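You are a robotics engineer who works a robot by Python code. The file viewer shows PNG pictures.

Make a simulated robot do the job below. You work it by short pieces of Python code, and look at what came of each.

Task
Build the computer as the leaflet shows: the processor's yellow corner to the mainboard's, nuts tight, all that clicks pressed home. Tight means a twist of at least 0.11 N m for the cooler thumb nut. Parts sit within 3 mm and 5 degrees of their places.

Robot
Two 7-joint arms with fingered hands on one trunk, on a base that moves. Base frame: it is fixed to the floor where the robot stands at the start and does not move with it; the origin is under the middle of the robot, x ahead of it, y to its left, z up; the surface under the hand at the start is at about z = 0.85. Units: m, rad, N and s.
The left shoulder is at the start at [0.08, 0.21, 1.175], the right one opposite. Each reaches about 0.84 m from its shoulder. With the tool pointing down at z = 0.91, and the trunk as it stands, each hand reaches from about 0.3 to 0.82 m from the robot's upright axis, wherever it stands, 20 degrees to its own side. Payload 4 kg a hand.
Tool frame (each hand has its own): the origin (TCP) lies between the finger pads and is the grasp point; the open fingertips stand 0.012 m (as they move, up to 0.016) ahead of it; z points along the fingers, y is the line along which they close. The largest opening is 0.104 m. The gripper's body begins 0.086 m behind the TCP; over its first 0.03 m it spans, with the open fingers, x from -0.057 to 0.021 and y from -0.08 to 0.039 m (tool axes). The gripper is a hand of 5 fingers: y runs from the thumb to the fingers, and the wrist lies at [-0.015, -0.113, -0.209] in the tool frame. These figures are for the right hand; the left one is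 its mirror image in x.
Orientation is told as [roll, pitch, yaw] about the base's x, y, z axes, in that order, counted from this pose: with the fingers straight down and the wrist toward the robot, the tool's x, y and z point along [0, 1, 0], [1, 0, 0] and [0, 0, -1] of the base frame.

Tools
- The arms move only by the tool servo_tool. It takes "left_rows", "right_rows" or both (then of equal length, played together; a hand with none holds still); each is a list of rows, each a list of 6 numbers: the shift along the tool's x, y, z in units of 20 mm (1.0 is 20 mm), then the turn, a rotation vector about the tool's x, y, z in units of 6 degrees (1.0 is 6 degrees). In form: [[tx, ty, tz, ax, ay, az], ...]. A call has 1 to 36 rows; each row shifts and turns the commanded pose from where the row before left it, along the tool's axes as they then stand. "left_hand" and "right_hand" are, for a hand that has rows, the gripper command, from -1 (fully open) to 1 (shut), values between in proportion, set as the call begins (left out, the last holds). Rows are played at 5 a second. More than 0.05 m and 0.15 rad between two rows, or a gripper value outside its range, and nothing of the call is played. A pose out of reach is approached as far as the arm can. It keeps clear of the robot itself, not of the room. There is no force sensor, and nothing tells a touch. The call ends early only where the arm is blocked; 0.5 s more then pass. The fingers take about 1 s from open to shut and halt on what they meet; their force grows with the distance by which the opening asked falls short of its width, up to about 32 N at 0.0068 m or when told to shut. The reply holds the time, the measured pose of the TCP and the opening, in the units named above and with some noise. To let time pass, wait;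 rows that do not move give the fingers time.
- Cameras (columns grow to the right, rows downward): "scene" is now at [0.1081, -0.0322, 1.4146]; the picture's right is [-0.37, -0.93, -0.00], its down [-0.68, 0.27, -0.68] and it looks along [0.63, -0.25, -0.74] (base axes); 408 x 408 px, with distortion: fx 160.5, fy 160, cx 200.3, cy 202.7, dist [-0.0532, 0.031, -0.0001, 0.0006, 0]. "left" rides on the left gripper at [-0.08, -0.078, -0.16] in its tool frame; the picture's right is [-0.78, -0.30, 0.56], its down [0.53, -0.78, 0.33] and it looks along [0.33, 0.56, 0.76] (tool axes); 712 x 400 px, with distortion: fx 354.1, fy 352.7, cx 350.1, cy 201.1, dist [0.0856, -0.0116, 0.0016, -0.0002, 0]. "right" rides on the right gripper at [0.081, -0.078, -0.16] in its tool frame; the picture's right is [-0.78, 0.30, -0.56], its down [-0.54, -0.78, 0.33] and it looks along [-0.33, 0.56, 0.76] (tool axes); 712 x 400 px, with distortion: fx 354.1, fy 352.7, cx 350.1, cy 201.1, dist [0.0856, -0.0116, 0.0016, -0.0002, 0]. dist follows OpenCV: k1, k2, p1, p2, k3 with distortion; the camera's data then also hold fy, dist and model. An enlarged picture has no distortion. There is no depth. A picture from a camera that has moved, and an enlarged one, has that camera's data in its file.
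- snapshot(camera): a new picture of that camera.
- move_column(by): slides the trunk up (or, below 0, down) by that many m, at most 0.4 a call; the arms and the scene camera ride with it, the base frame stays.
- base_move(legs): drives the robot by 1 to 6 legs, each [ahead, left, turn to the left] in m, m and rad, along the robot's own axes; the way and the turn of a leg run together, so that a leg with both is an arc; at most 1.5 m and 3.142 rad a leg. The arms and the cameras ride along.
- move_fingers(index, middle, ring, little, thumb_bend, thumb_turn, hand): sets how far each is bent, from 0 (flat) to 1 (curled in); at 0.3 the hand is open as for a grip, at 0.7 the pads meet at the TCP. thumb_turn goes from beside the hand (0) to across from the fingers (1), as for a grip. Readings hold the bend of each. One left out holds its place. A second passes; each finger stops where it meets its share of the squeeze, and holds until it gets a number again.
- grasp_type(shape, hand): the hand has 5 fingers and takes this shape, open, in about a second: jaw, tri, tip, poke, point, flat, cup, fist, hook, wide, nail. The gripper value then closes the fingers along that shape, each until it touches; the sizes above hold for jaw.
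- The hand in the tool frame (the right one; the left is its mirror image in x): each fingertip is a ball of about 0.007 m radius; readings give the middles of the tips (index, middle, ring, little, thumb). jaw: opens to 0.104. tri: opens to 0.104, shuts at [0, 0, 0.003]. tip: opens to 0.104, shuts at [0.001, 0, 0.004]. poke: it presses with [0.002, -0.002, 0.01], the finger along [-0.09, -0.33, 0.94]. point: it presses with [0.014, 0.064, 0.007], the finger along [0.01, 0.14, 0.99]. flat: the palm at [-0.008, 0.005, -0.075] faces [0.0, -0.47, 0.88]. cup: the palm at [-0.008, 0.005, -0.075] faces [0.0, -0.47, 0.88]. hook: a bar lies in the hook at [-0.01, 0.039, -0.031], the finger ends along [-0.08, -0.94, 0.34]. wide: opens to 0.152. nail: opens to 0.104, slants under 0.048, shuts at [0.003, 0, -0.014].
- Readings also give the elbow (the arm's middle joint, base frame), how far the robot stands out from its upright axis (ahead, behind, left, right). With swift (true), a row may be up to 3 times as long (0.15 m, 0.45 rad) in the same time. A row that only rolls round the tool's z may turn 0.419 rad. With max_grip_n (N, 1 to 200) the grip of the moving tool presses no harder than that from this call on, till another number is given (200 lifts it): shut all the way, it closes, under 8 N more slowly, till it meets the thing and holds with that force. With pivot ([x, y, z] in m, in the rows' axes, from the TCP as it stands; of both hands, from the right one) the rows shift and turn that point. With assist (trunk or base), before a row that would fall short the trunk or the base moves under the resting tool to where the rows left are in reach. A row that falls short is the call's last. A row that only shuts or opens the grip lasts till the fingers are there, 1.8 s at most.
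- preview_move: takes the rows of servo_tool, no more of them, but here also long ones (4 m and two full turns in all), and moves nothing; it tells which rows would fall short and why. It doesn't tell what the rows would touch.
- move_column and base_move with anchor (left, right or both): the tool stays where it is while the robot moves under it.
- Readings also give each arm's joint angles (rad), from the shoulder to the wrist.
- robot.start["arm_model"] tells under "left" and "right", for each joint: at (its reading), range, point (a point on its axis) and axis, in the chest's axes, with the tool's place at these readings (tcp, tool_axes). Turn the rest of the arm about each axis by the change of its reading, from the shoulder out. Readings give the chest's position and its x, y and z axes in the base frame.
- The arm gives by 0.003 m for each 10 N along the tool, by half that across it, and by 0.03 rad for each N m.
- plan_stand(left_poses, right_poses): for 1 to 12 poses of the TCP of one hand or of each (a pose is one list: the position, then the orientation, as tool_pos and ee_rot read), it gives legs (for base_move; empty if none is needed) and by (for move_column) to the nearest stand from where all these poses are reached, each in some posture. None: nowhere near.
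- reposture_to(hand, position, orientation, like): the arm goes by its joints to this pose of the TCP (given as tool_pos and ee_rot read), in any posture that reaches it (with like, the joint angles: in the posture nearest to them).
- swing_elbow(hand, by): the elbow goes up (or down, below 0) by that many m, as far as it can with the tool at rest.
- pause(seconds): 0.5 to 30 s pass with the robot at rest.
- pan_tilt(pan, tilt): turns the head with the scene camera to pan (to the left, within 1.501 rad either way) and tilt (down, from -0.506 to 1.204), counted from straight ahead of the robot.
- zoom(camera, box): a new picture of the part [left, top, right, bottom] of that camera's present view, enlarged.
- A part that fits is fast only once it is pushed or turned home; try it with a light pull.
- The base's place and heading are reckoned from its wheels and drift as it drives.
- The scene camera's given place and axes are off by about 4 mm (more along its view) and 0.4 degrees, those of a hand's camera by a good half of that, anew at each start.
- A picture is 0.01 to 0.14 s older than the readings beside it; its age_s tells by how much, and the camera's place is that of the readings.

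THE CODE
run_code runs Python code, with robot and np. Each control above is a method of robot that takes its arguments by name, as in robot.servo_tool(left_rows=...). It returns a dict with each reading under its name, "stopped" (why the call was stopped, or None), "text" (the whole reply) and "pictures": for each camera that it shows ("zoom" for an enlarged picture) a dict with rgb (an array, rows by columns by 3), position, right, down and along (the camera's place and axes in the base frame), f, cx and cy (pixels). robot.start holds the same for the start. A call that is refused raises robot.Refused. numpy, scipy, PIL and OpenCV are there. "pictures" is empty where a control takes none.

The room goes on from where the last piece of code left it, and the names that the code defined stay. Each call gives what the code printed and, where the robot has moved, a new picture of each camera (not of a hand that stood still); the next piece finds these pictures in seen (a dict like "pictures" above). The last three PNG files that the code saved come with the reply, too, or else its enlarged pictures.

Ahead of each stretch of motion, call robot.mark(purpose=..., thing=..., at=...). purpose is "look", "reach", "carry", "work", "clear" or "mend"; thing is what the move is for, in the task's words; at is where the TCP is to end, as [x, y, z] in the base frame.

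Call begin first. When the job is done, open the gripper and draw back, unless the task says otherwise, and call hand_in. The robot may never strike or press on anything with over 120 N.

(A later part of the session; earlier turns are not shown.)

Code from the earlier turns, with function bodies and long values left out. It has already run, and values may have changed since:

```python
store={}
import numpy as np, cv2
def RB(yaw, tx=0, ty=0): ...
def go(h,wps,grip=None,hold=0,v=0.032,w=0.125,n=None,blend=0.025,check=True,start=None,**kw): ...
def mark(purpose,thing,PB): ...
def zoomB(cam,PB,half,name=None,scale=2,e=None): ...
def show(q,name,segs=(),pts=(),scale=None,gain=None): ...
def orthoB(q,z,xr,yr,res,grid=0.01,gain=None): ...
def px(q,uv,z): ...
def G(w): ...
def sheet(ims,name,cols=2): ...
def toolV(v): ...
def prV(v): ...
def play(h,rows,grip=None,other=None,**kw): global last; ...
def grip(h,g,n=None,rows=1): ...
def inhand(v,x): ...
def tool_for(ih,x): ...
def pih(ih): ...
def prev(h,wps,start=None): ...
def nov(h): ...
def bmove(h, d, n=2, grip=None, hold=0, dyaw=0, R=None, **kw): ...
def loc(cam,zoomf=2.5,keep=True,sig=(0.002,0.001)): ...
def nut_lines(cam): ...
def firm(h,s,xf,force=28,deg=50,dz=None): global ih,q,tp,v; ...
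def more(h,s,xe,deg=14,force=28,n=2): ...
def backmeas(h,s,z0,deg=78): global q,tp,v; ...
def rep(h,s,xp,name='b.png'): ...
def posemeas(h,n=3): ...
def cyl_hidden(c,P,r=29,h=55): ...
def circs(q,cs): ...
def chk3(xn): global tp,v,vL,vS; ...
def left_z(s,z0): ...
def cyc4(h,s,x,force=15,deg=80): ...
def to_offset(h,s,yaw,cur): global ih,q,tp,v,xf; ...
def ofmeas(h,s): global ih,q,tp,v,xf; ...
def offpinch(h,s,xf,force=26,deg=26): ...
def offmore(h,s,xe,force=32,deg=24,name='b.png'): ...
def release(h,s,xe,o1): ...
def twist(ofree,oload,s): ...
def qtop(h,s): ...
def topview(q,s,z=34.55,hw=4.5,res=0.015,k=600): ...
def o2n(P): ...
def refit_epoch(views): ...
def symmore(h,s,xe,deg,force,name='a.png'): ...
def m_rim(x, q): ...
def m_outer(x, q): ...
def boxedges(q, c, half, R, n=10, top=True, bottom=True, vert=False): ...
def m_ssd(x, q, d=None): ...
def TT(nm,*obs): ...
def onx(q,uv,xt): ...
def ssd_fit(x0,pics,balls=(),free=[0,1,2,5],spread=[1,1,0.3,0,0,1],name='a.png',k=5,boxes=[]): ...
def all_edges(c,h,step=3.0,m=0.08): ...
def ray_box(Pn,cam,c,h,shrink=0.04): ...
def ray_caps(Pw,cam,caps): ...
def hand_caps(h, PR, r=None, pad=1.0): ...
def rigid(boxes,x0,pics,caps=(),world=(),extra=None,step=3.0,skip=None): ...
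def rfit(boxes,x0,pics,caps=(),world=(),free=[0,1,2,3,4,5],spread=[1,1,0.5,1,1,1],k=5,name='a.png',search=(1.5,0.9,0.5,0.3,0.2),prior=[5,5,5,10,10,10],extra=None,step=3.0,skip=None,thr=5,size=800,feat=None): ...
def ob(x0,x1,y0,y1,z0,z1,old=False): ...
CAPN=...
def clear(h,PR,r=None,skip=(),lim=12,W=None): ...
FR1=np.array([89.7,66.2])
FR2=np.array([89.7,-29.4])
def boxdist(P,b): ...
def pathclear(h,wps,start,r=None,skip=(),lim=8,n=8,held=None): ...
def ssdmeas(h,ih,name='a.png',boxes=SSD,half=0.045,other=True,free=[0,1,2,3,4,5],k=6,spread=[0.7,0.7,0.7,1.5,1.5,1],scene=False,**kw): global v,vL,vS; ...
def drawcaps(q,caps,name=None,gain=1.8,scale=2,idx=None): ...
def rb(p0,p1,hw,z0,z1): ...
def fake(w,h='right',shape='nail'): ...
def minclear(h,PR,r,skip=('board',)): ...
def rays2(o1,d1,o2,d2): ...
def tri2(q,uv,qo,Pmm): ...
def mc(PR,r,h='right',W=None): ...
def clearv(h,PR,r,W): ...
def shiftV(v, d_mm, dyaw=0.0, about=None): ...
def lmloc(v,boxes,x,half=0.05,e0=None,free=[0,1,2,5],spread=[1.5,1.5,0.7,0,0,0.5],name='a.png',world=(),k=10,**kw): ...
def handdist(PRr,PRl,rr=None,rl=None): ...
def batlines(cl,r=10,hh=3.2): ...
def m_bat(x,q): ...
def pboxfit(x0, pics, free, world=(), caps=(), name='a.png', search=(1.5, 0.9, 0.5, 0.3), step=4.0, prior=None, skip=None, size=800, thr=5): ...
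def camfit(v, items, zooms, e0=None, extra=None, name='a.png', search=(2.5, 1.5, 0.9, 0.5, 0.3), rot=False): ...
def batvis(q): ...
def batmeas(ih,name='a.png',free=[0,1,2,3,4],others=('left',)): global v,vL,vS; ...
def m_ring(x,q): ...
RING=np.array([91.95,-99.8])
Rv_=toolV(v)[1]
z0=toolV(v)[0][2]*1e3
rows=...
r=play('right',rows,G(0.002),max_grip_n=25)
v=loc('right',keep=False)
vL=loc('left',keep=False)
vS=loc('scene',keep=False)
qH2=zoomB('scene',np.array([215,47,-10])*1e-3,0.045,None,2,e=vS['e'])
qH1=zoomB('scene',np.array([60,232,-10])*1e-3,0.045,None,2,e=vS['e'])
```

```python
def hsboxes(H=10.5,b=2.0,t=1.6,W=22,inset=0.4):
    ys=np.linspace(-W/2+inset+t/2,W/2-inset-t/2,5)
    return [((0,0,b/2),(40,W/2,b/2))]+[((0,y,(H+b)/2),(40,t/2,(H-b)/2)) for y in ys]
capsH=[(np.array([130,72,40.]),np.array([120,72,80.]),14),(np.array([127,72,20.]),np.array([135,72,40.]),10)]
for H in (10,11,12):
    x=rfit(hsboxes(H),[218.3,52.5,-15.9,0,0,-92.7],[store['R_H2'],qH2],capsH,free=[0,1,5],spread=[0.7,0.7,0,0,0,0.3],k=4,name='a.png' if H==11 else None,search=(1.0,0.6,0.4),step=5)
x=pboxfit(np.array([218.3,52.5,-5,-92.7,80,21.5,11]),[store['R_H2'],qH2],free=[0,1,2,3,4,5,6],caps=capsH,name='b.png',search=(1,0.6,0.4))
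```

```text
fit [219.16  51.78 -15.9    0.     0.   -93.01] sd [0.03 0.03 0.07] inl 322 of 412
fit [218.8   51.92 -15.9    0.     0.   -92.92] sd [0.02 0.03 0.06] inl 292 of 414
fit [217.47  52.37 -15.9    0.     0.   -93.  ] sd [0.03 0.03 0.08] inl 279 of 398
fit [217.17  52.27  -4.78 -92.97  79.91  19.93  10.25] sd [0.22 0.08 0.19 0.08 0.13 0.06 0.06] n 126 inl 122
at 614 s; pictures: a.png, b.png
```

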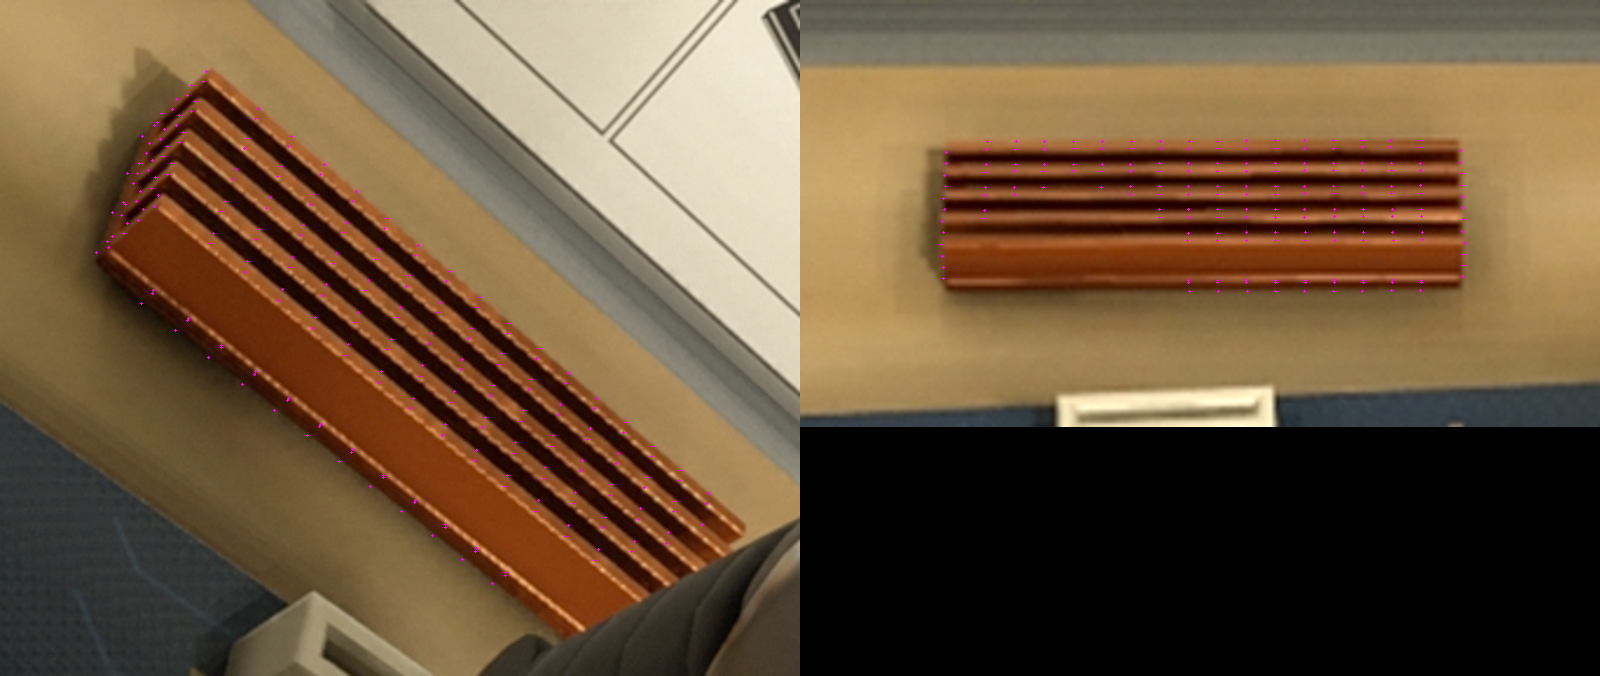

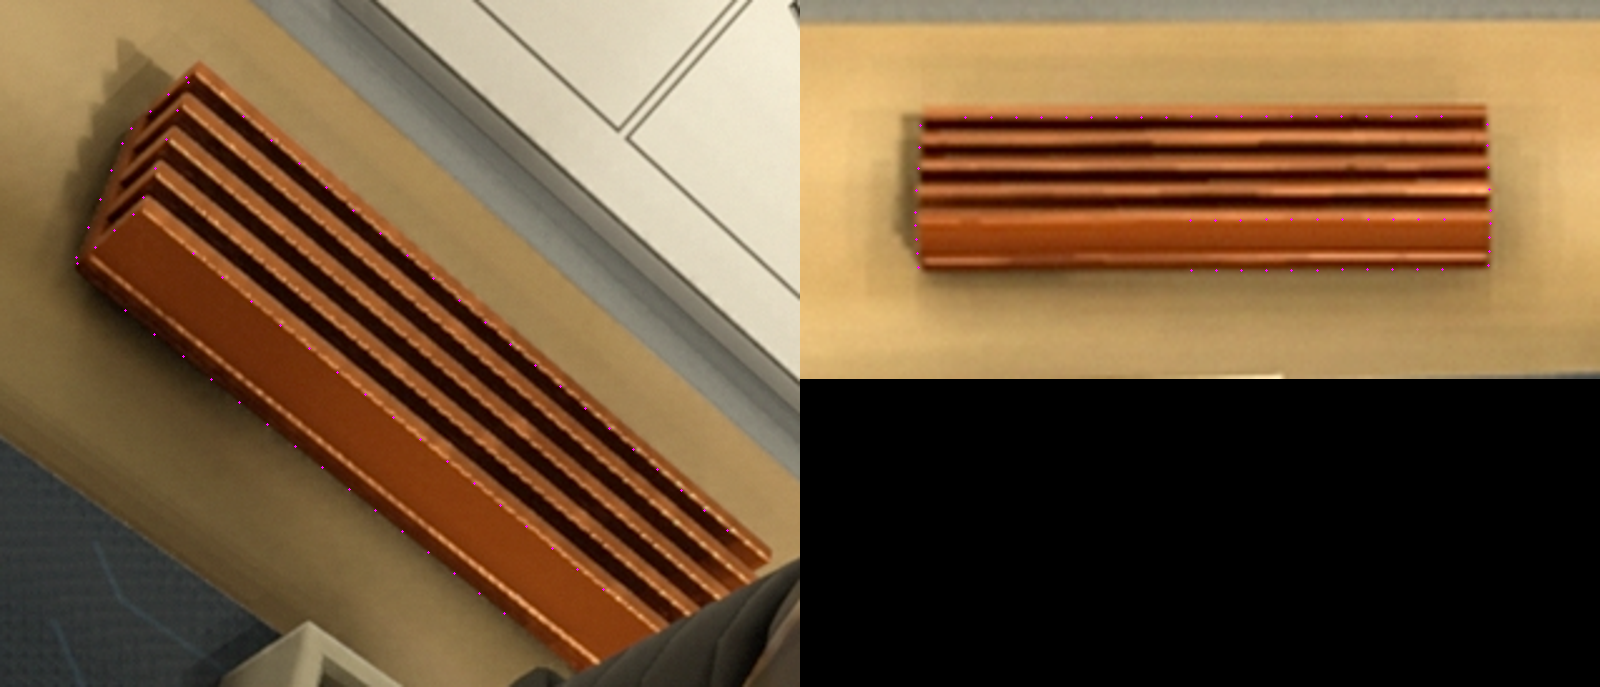

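```python
HS=hsboxes(10,2,2,22,0); xH2=np.array([218.9,51.9,-15.9,0,0,-93.0])
mark('clear','battery',np.array([110,-85,42])*1e-3)
st=(np.array([95.5,-99.5,-11])*1e-3,toolV(v)[1])
r=go('right',[(np.array([96,-99.5,15])*1e-3,toolV(v)[1]),(np.array([112,-85,45])*1e-3,RB(72))],start=st,blend=0.01,v=0.02)
v=loc('right',keep=False); prV(v)
xt,_=batmeas(inhand(v,[92,-99.8,-0.3,0,0,0]))
print(clear('right',toolV(v),{'right_fingertips':[[0.006,0.059,0.003],[-0.011,0.059,0.004],[-0.028,0.06,0],[-0.043,0.057,-0.019],[0,-0.06,0.002]],'right_shape':'jaw'},lim=25))
```

```text
t 615.7 stopped None right w 0.0001 q [-0.55, 1.302, 1.508, 1.185, -0.7, -1.751, -1.904] elbowB [-0.134  0.011  0.269]
right B mm [108.81 -83.29  45.32] rpy [ 0.15  0.5  72.08]
right pads 27 rms 1.36 e [ 0.14  2.42 -1.69  1.56  2.66  0.3 ]
right by pads: B mm [111.41 -85.45  45.36] rpy [-0.01  0.46 72.11]
fit [ 91.93 -99.96  -0.28  -0.24   1.     0.  ] sd [0.02 0.02 0.03 0.17 0.19] n 92 inl 70
in hand mm [ 14.09 -19.43  45.79] rot [  0.19   0.87 -72.11]
['power:mid_tip 24.5']
at 616 s; pictures: scene, right, a.png
```

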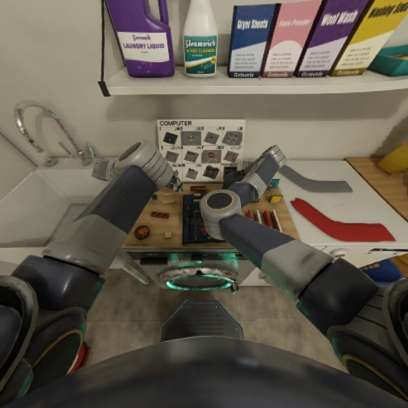

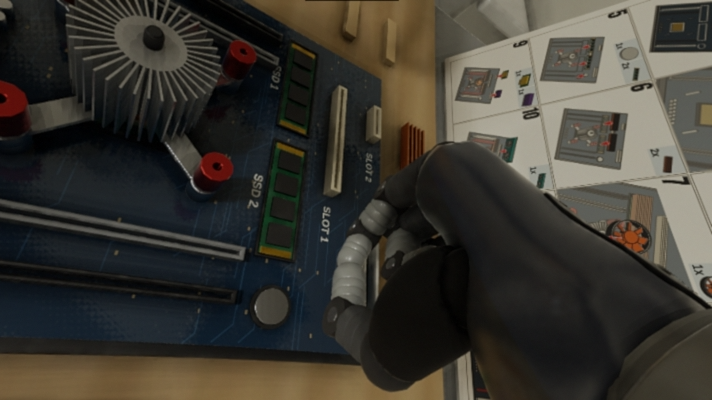

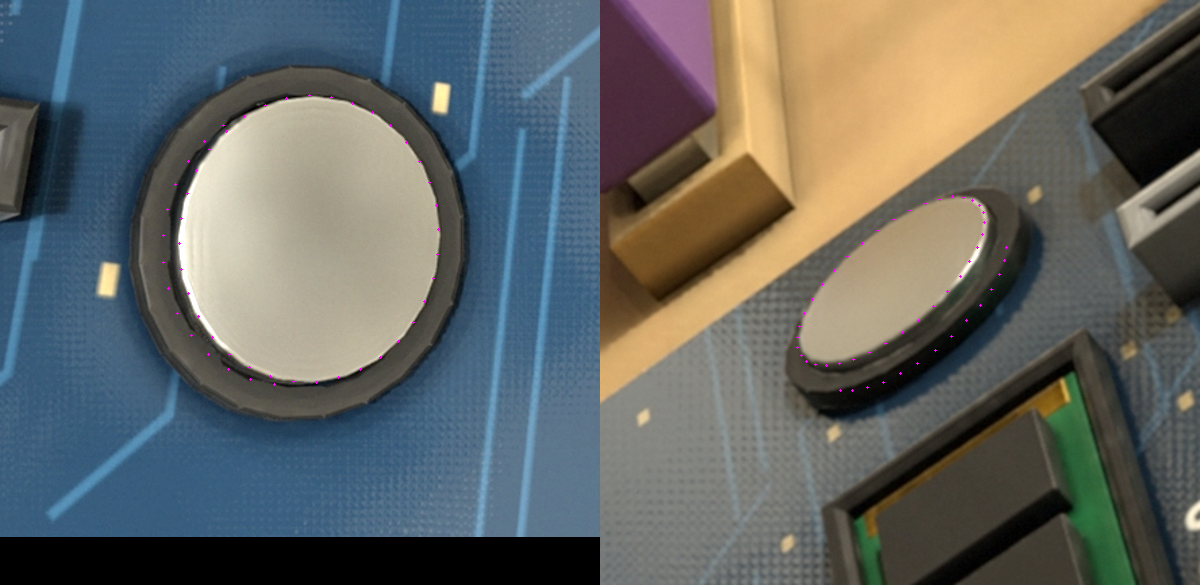

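```python
store['R_slots']=[zoomB('right',np.array(p)*1e-3,hf,None,2,e=v['e']) for p,hf in (((125,30,8),0.05),((30,-86,5),0.04),((-40,-86,5),0.04))]
qlf=zoomB('right',np.array([295,40,40])*1e-3,0.08,None,2,e=v['e']); show(qlf,'a.png',gain=1.3)
qsf=zoomB('scene',np.array([295,40,40])*1e-3,0.08,None,2,e=vS['e']); show(qsf,'b.png',gain=1.3)
mark('reach','heat sink',np.array([219,52,-4])*1e-3)
last=robot.grasp_type(shape='tri',hand='right'); print(last['right_fingertips'],last['right_gripper_width'])
```

```text
[[0.0068, 0.0548, 0.0039], [-0.0085, 0.0491, 0.0032], [-0.0249, -0.006, -0.0587], [-0.0374, -0.0077, -0.0645], [-0.0007, -0.0555, 0.0027]] 0.0941
at 617 s; pictures: scene, right, a.png, b.png
```

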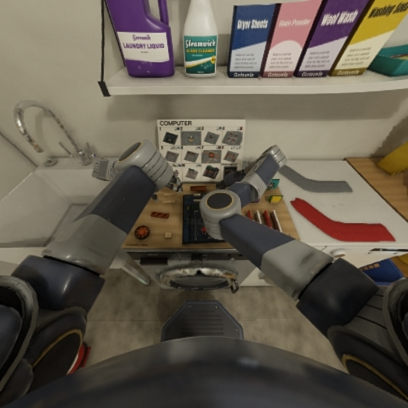

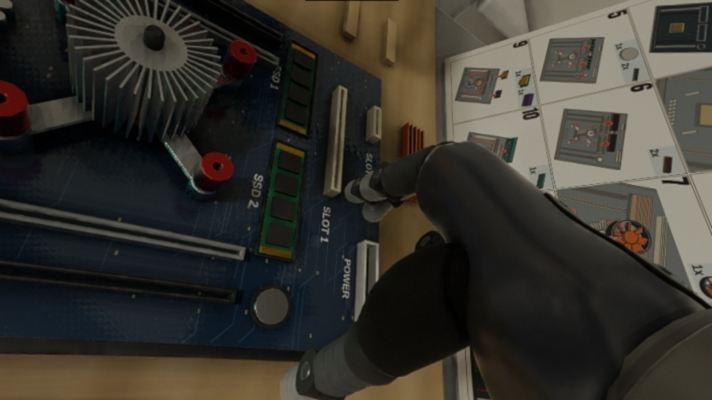

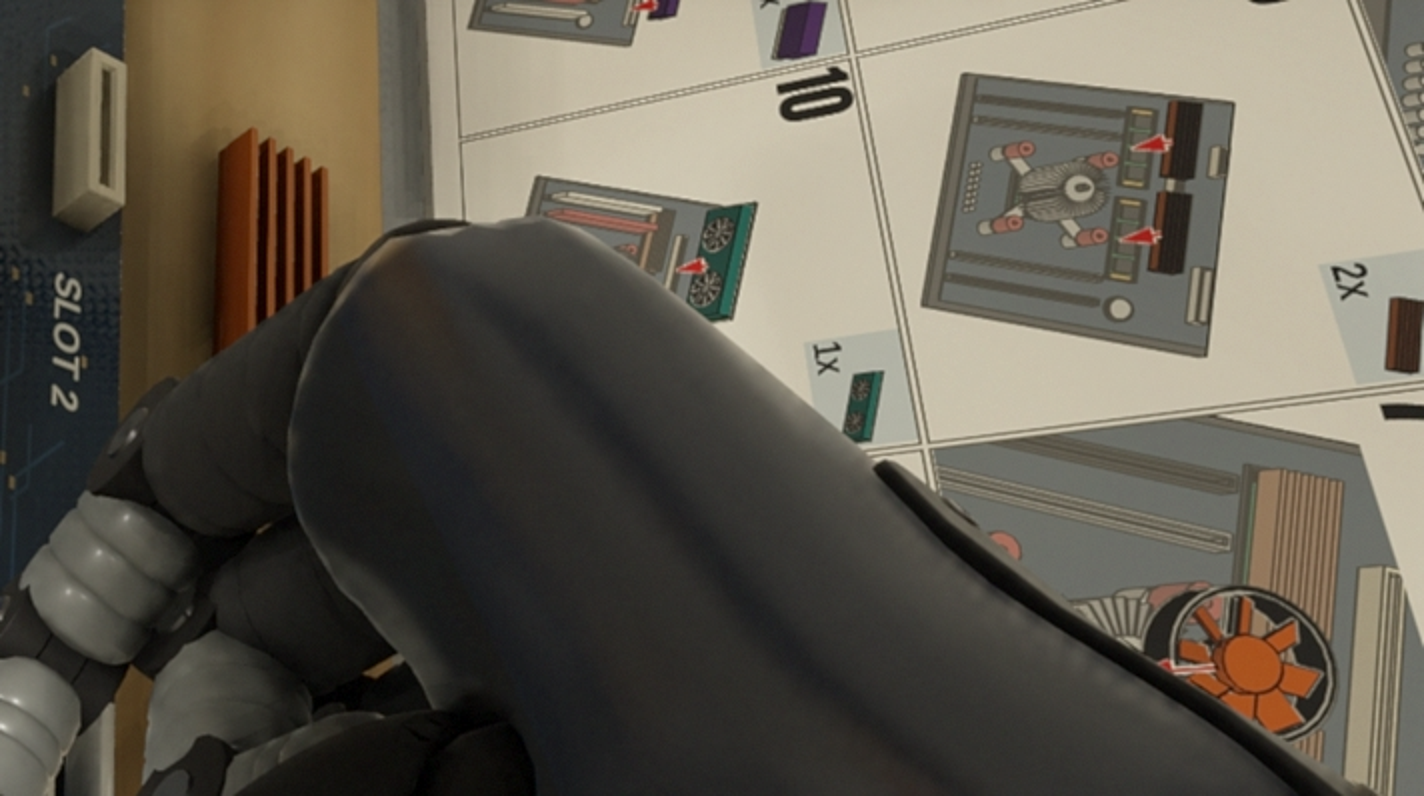

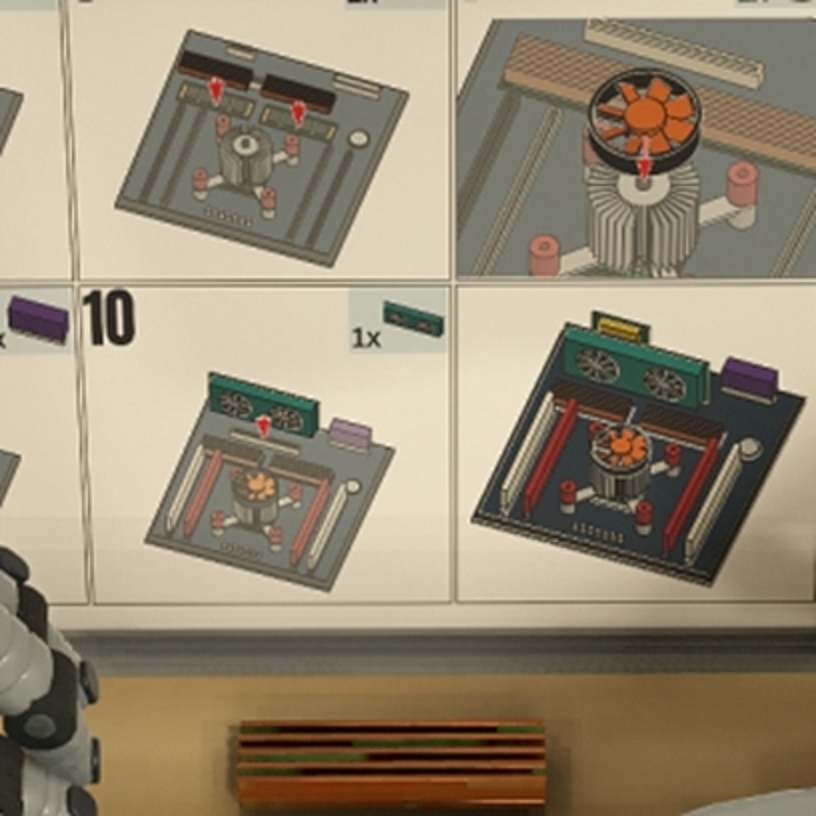

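```python
def tri3(q1,uv1,q2,uv2):
    o1=q1['position']*1e3;o2=q2['position']*1e3
    return rays2(o1,px(q1,uv1,0.0)*1e3-o1,o2,px(q2,uv2,0.0)*1e3-o2)
for a,b in [((855,55),(77,282)),((922,446),(453,283)),((461,140),(91,603))]: print(tri3(qlf,a,qsf,b))
def faket(w,h='right'):
    t=(w*1e3+15)/2; sg=1 if h=='right' else -1
    ft=np.array([[7,t,4],[-8.5,t,3.5],[-25,-6,-58],[-37.4,-7.7,-64],[0,-t-0.5,3]])*[sg,1,1]*1e-3
    return {h+'_fingertips':ft.tolist(),h+'_shape':'tri'}
RH=RB(-3); PH=xH2[:3]+[0,0,11.5]
caps=hand_caps('right',(PH*1e-3,RH),faket(0.036),pad=0); print([(CAPN[i],np.round(c[1]+[c[2],0,0])) for i,c in enumerate(caps) if c[1][0]+c[2]>255])
print(clear('right',(PH*1e-3,RH),faket(0.036),lim=20))
for FR in (FR2,FR1):
    for dy in (0,4,-4,-8): print(FR,dy,clear('right',(np.r_[FR+[0,dy],3.4+11.5]*1e-3,RB(0)),faket(0.028),lim=8))
wps=[(np.array([190,20,55])*1e-3,RB(10)),((PH+[0,0,35])*1e-3,RH),(PH*1e-3,RH),((PH+[0,0,40])*1e-3,RH),(np.r_[FR2,50]*1e-3,RB(0)),(np.r_[FR2,15]*1e-3,RB(0))]
print(prev('right',wps,toolV(v)))
```

```text
(array([332.31, 129.85,  60.44]), 0.07)
(array([327.24,  29.79,  59.43]), 0.19)
(array([289.18, 132.29, -15.35]), 0.13)
[('idx_tip', array([258.,  57.,   7.])), ('idx_mid', array([267.,  59.,  32.])), ('idx_prox', array([258.,  62.,  76.])), ('mid_tip', array([258.,  42.,   8.])), ('mid_mid', array([278.,  40.,  30.])), ('mid_prox', array([260.,  39.,  77.])), ('ring_prox', array([255.,  20.,  78.]))]
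['board:th_tip 8.8', 'slot2:th_mid 10.9']
[ 89.7 -29.4] 0 ['board:th_tip 3.4', 'slot1:idx_tip 2.3', 'nut1-1:th_mid 3.2']
[ 89.7 -29.4] 4 ['board:th_tip 3.4', 'slot1:idx_tip 0.7', 'nut1-1:th_mid 5.6']
[ 89.7 -29.4] -4 ['board:th_tip 3.4', 'slot1:idx_tip 5.0', 'nut1-1:th_mid 1.4']
[ 89.7 -29.4] -8 ['board:th_tip 3.4', 'nut1-1:th_mid 0.4']
[89.7 66.2] 0 ['board:th_tip 3.4', 'slot1:idx_tip 0.6', 'rs74:th_tip -2.1']
[89.7 66.2] 4 ['board:th_tip 3.4', 'slot1:idx_tip 0.6', 'rs74:th_tip -3.7']
[89.7 66.2] -4 ['board:th_tip 3.4', 'slot1:idx_tip 0.6', 'rs74:th_tip 1.1']
[89.7 66.2] -8 ['board:th_tip 3.4', 'slot1:idx_tip 0.6', 'rs74:th_tip 4.7']
every row is in reach
at 617 s; pictures: scene, right
```

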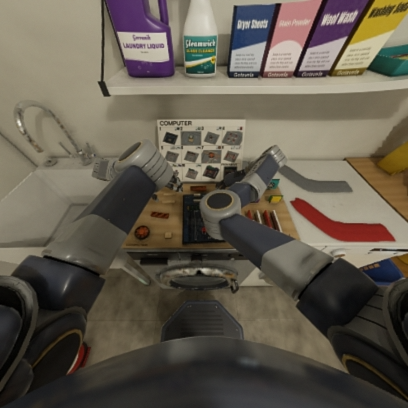

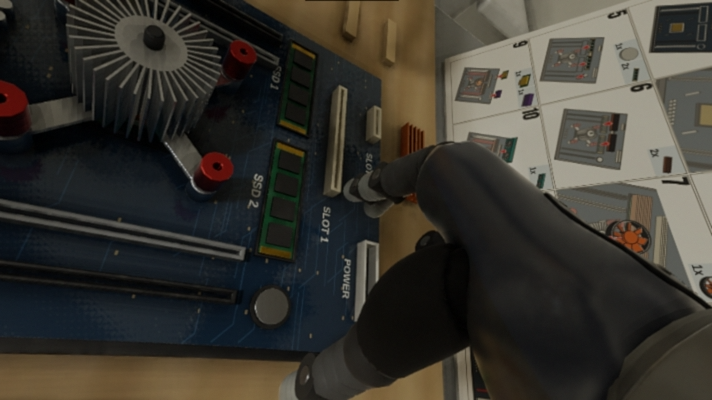

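```python
wps=[(np.array([185,5,58])*1e-3,RB(20)),((PH+[0,0,45])*1e-3,RH),((PH+[0,0,20])*1e-3,RH)]
pathclear('right',wps,toolV(v),r=faket(0.036),lim=10); print(handdist((wps[1][0],RH),toolV(vL),faket(0.036)))
r=go('right',wps,start=toolV(v),grip=G(0.036),v=0.028,w=0.125)
print(r['right_fingertips'])
v=loc('right',keep=False); prV(v)
qa=zoomB('right',xH2[:3]*1e-3,0.05,None,2,e=v['e']); caps=hand_caps('right',toolV(v))
xH2b=rfit(HS,xH2,[qa],caps,free=[0,1,5],spread=[0.7,0.7,0,0,0,0.3],k=5,search=(1.0,0.6,0.4),step=5); drawcaps(qa,hand_caps('right',toolV(v),pad=0),'b.png',gain=1.5,idx=[0,1,3,4,12,13])
```

```text
(np.float64(13.1), 20, 11)
t 620.0 stopped None right w 0.0355 q [-0.871, 1.258, 1.45, 0.864, -1.264, -0.808, 0.014] elbowB [-0.198  0.073  0.257]
right B mm [215.85  52.93  15.09] rpy [ 0.15 -0.09 -3.3 ]
[[0.0077, 0.0254, 0.0038], [-0.0083, 0.0253, 0.0041], [-0.0248, -0.0073, -0.0548], [-0.0366, -0.0082, -0.0629], [-0.0004, -0.0262, 0.004]]
right pads 4 rms 1.19 e [ 1.42  0.78 -0.3   2.65 -1.58  1.98]
right by pads: B mm [219.14  50.87  15.73] rpy [ 0.13 -0.17 -3.25]
fit [218.84  51.86 -15.9    0.     0.   -92.85] sd [0.01 0.03 0.04] inl 219 of 230
at 620 s; pictures: scene, right, a.png, b.png
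```

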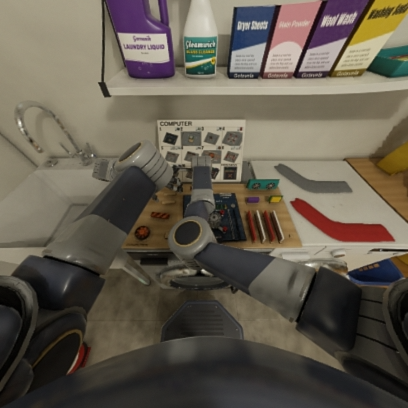

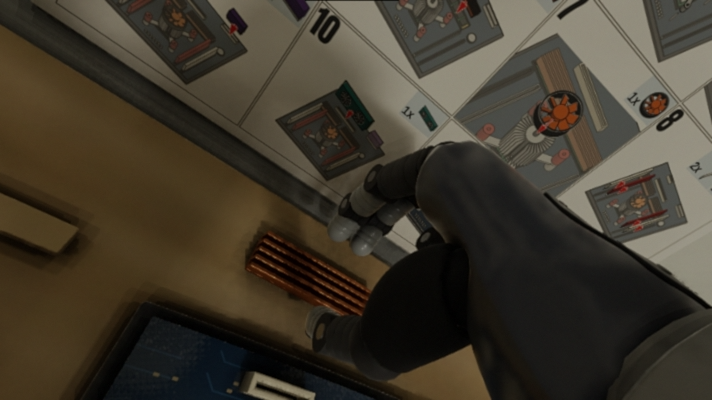

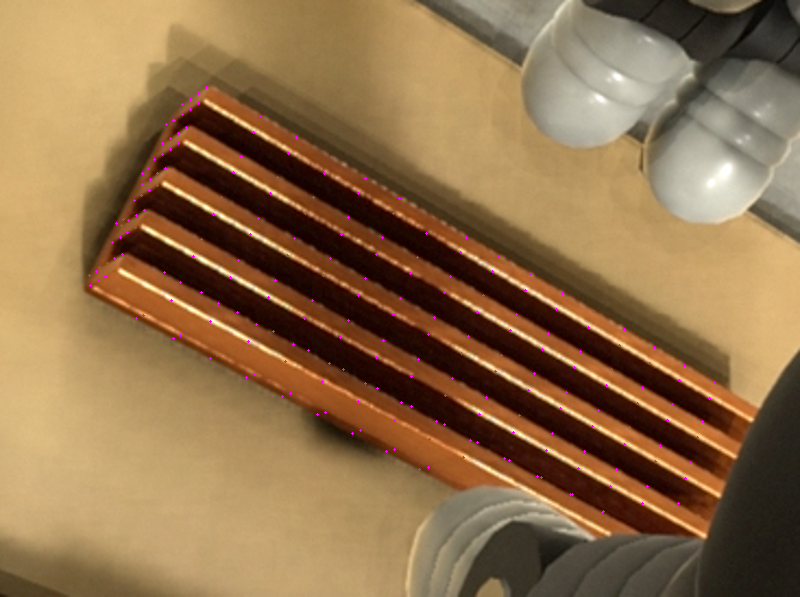

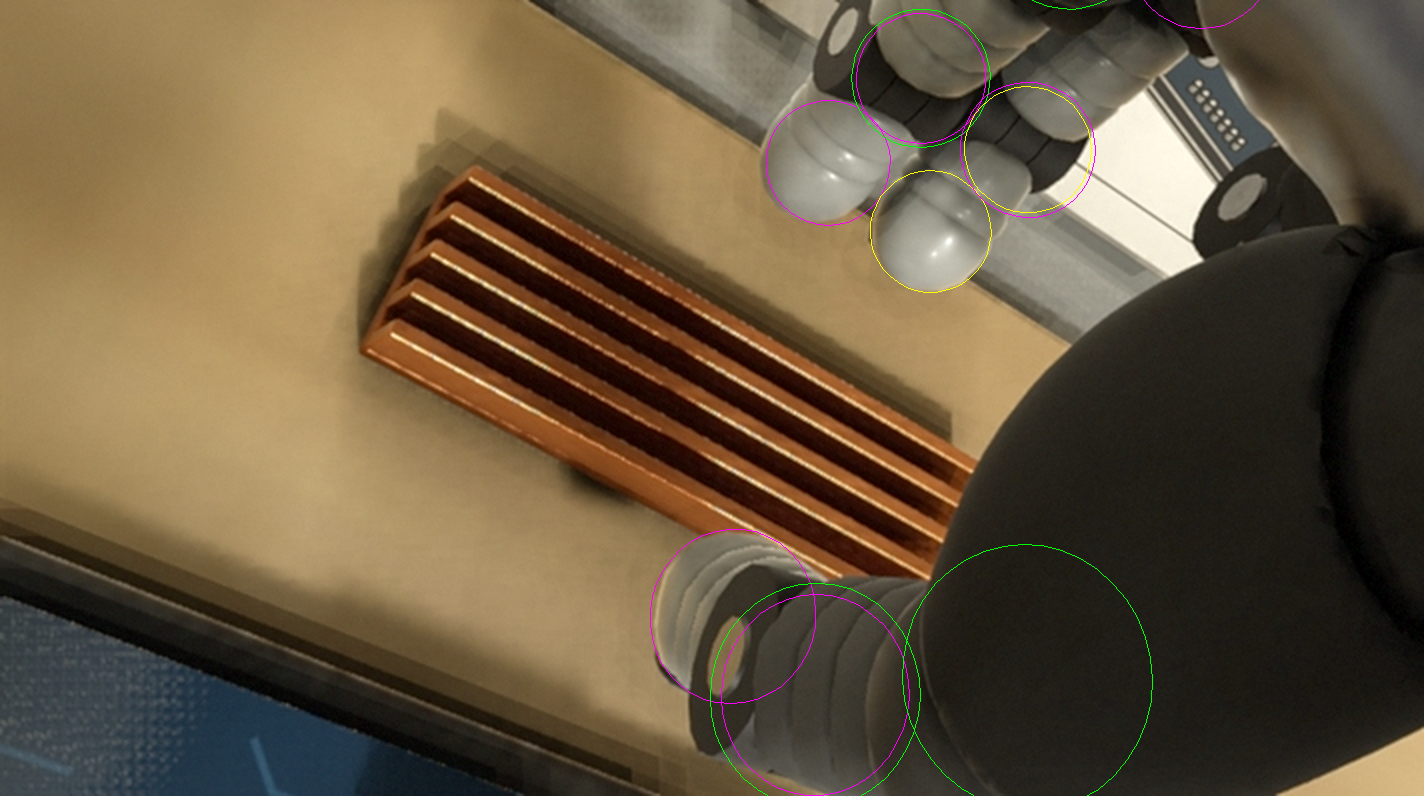

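```python
Rv_=toolV(v)[1]; P0=toolV(v)[0]; Pg=np.array([219.0,52.2,-3.9])*1e-3
r=go('right',[(Pg,RH)],start=(P0,Rv_),n=5)
r=grip('right',1,10)
print(r['right_fingertips'])
ve=v['e'].copy(); v=nov('right'); v['e']=ve; prV(v)
qa=zoomB('right',xH2[:3]*1e-3,0.05,None,2,e=v['e']); show(qa,'a.png')
```

```text
t 621.6 stopped None right w 0.0355 q [-0.859, 1.239, 1.48, 0.831, -1.272, -0.766, 0.016] elbowB [-0.194  0.07   0.251]
right B mm [216.63  55.05  -3.27] rpy [ 0.09  0.17 -2.64]
t 623.1 stopped None right w 0.02 q [-0.859, 1.239, 1.48, 0.831, -1.272, -0.766, 0.017] elbowB [-0.194  0.07   0.251]
right B mm [216.63  55.05  -3.37] rpy [ 0.09  0.17 -2.64]
   tips [0.0093, 0.0158, 0.0038] [-0.0092, 0.0158, 0.0029] [0.0001, -0.0168, 0.0021]
[[0.0093, 0.0158, 0.0038], [-0.0092, 0.0158, 0.0029], [-0.0245, -0.0066, -0.0599], [-0.0361, -0.0081, -0.0651], [0.0001, -0.0168, 0.0021]]
right by pads: B mm [219.95  53.02  -2.75] rpy [ 0.07  0.09 -2.6 ]
at 623 s; pictures: scene, right, a.png
```

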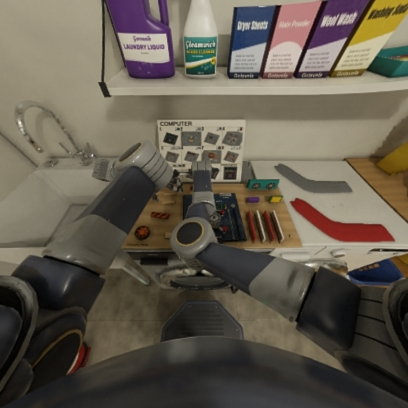

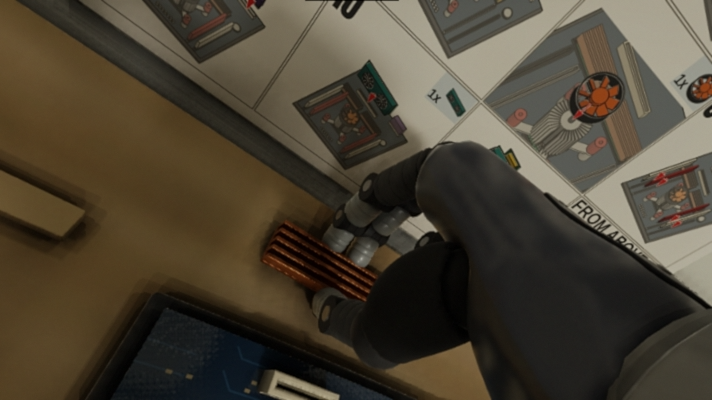

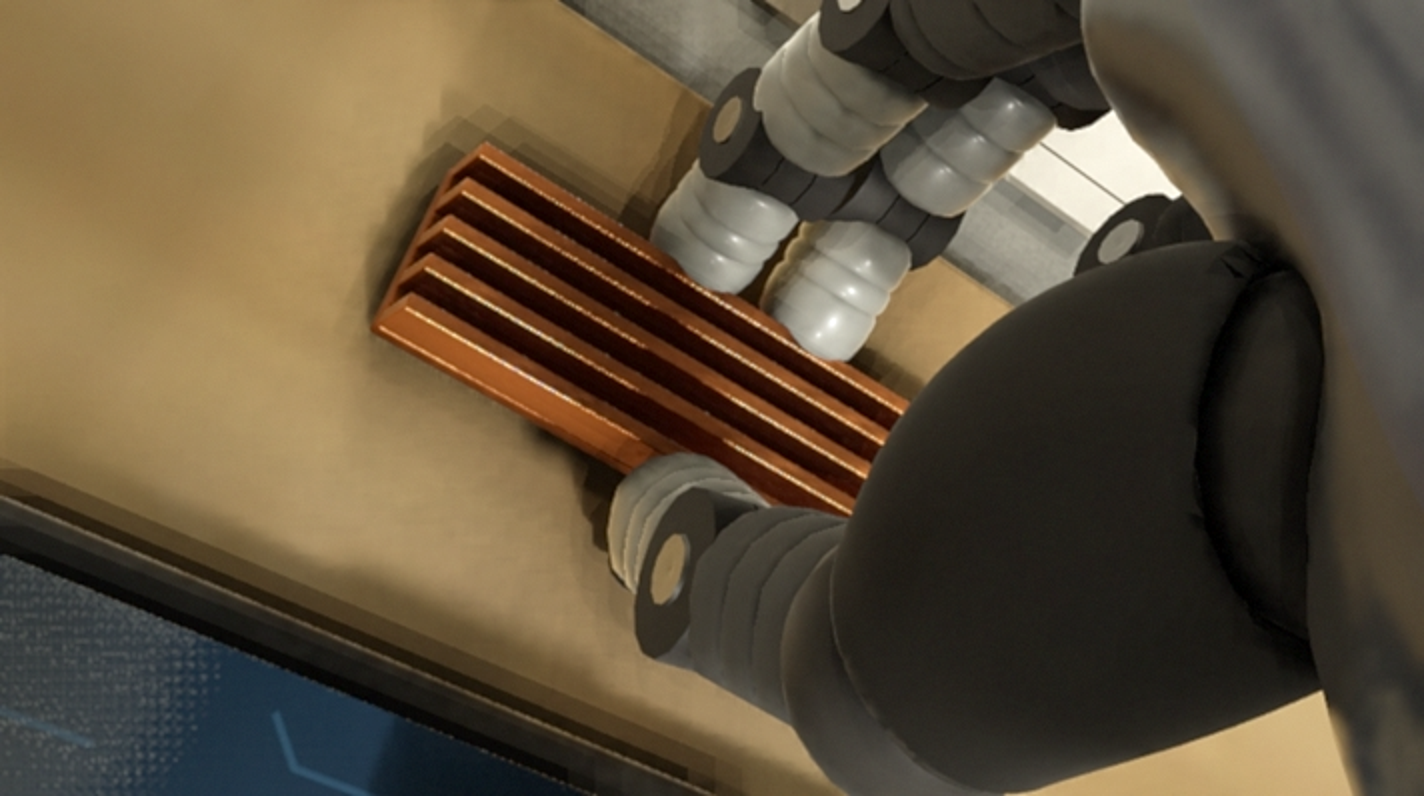

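```python
mark('carry','heat sink',np.array([215,50,35])*1e-3)
ihH=inhand(v,xH2b)
Rv_=toolV(v)[1]
rows=[list(np.r_[np.array([-0.08*z,0,z])@Rv_/20,0,0,0]) for z in (3,7,10,10,7,3)]
r=play('right',rows); print(r['right_fingertips'][:2],r['right_fingertips'][4])
pih(ihH)
v,xh,ihH2=ssdmeas('right',ihH,boxes=HS,other=False,half=0.05,step=5,spread=[0.7,0.7,0.7,3,1.5,1])
```

```text
t 624.7 stopped None right w 0.0201 q [-0.895, 1.297, 1.452, 0.915, -1.265, -0.85, -0.026] elbowB [-0.201  0.081  0.266]
right B mm [213.86  55.09  36.9 ] rpy [ 0.09  0.11 -2.71]
[[0.0093, 0.0158, 0.0038], [-0.0092, 0.0158, 0.0029]] [0.0001, -0.0168, 0.0021]
in hand mm [-1.22 -1.03 13.16] rot [  0.09  -0.07 -90.25]
right by pads: B mm [215.38  52.77  36.26] rpy [ 0.05  0.07 -2.7 ]
pred [214.28  51.61  23.11   0.02  -0.02 -92.95]
fit [214.64  52.86  26.    -1.98  -0.65 -92.88] sd [0.15 0.09 0.31 0.24 0.26 0.12] inl 172 of 172
in hand mm [ 0.04 -0.73 10.26] rot [ -1.91  -0.7  -90.18]
at 625 s; pictures: scene, right, a.png
```

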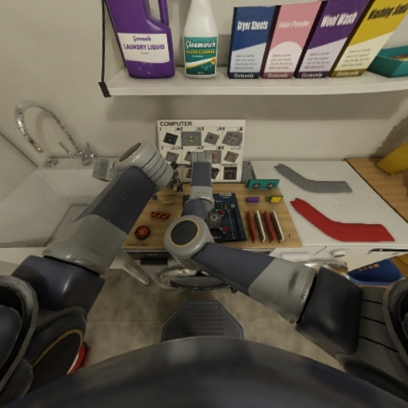

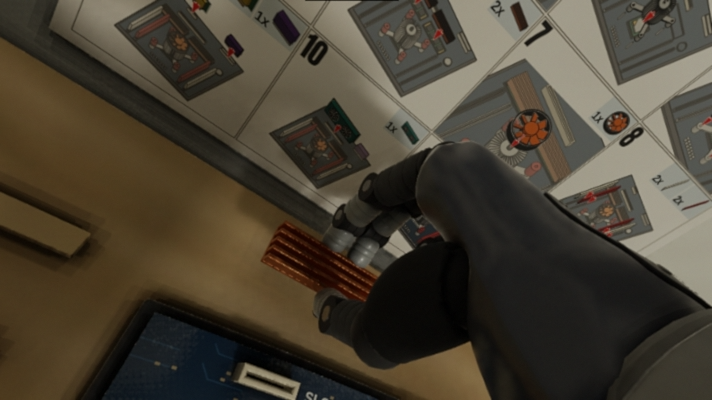

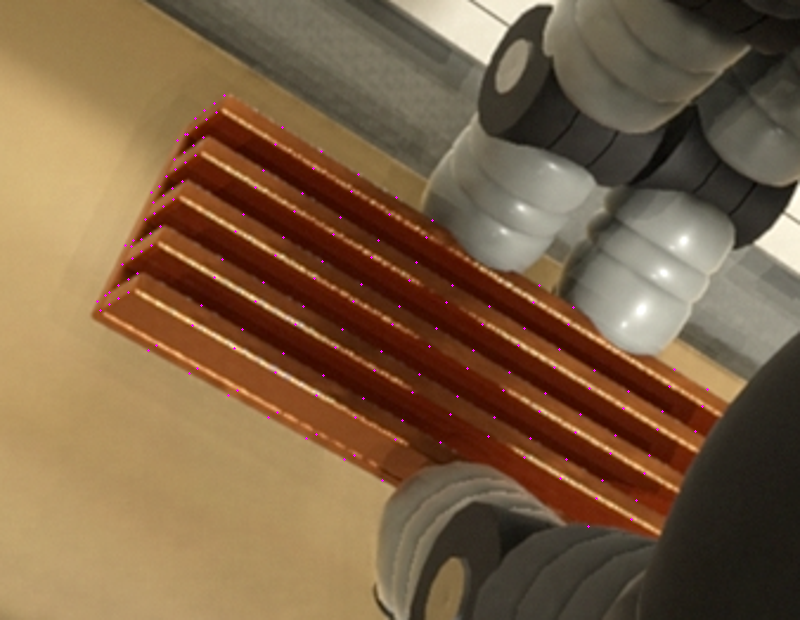

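```python
ihH=(np.array([-0.8,-0.3,12.0])*1e-3,ihH[1])
Pt,Rt=tool_for(ihH,[90.0,-29.6,11,0,0,-89.8])
wps=[(Pt+[0.04,0.02,0.022],Rt),(Pt+[0.002,0,0.016],Rt),(Pt,Rt)]
pathclear('right',wps,toolV(v),lim=8,held=(ihH,HS[:1]))
mark('carry','heat sink',Pt)
r=go('right',wps,start=toolV(v),v=0.024,blend=0.015); print(r['right_fingertips'][:2],r['right_fingertips'][4])
v,xh,ihH2=ssdmeas('right',ihH,boxes=HS,half=0.05,step=5,spread=[0.7,0.7,0.7,3,1.5,1])
```

```text
t 627.1 stopped None right w 0.0201 q [-1.192, 1.227, 1.663, 1.63, -0.843, -0.963, -0.66] elbowB [-0.28   0.121  0.251]
right B mm [ 88.45 -27.16  25.16] rpy [0.07 0.12 0.58]
[[0.0093, 0.0158, 0.0038], [-0.0092, 0.0158, 0.0029]] [0.0001, -0.0168, 0.0021]
right by pads: B mm [ 90.29 -30.13  24.57] rpy [0.02 0.09 0.44]
pred [ 89.97 -30.93  12.57   0.    -0.05 -89.81]
fit [ 89.74 -29.96  13.76  -2.19   0.07 -89.41] sd [0.05 0.04 0.08 0.21 0.13 0.05] inl 362 of 391
in hand mm [ 0.17 -0.53 10.81] rot [ -2.11   0.05 -89.85]
at 627 s; pictures: scene, right, a.png
```

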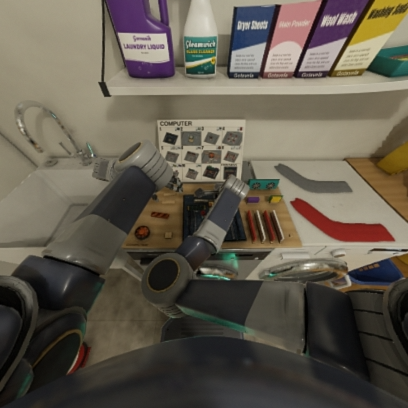

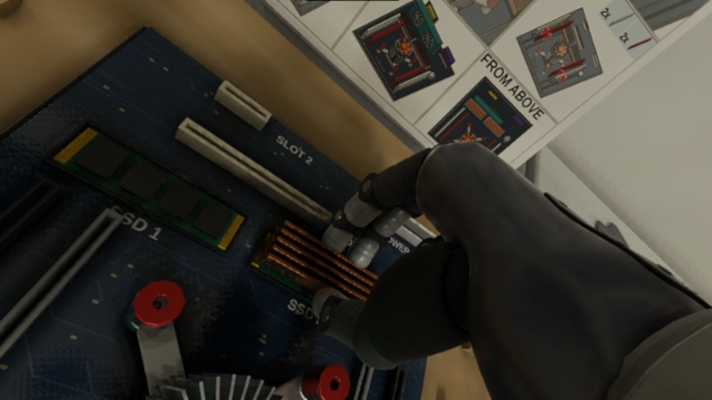

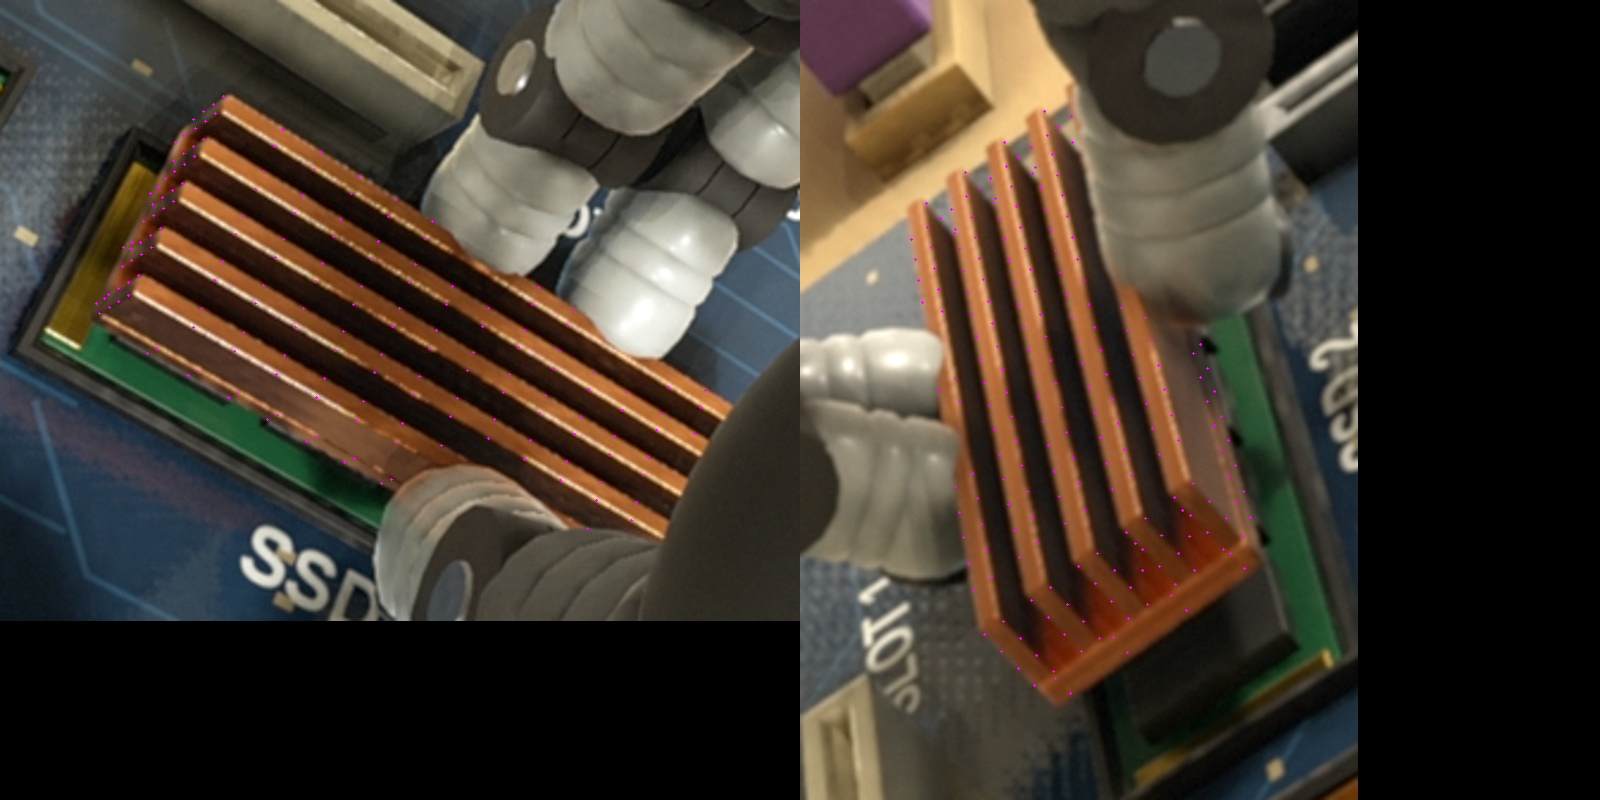

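```python
r=bmove('right',[0.2,0.3,-10.8],n=5,dyaw=-0.3,R=toolV(v)[1]); print(r['right_fingertips'][:2],r['right_fingertips'][4])
v,xh,ihH3=ssdmeas('right',ihH2,boxes=HS,half=0.05,step=5,spread=[0.7,0.7,0.7,3,1.5,1])
```

```text
t 628.4 stopped None right w 0.0201 q [-1.196, 1.208, 1.676, 1.613, -0.834, -0.939, -0.641] elbowB [-0.282  0.119  0.244]
right B mm [ 88.79 -26.87  14.96] rpy [-0.03  0.15 -0.04]
[[0.0093, 0.0154, 0.0043], [-0.0092, 0.0158, 0.0029]] [0.0001, -0.0168, 0.0021]
right by pads: B mm [ 90.66 -29.23  15.12] rpy [-0.01  0.08 -0.06]
pred [ 90.12 -29.06   4.31  -2.19   0.04 -89.91]
fit [ 89.89 -28.49   5.24  -1.62  -0.48 -89.35] sd [0.05 0.05 0.09 0.19 0.13 0.05] inl 348 of 399
in hand mm [ 0.74 -0.77  9.88] rot [ -1.54  -0.47 -89.29]
at 628 s; pictures: scene, right, a.png
```

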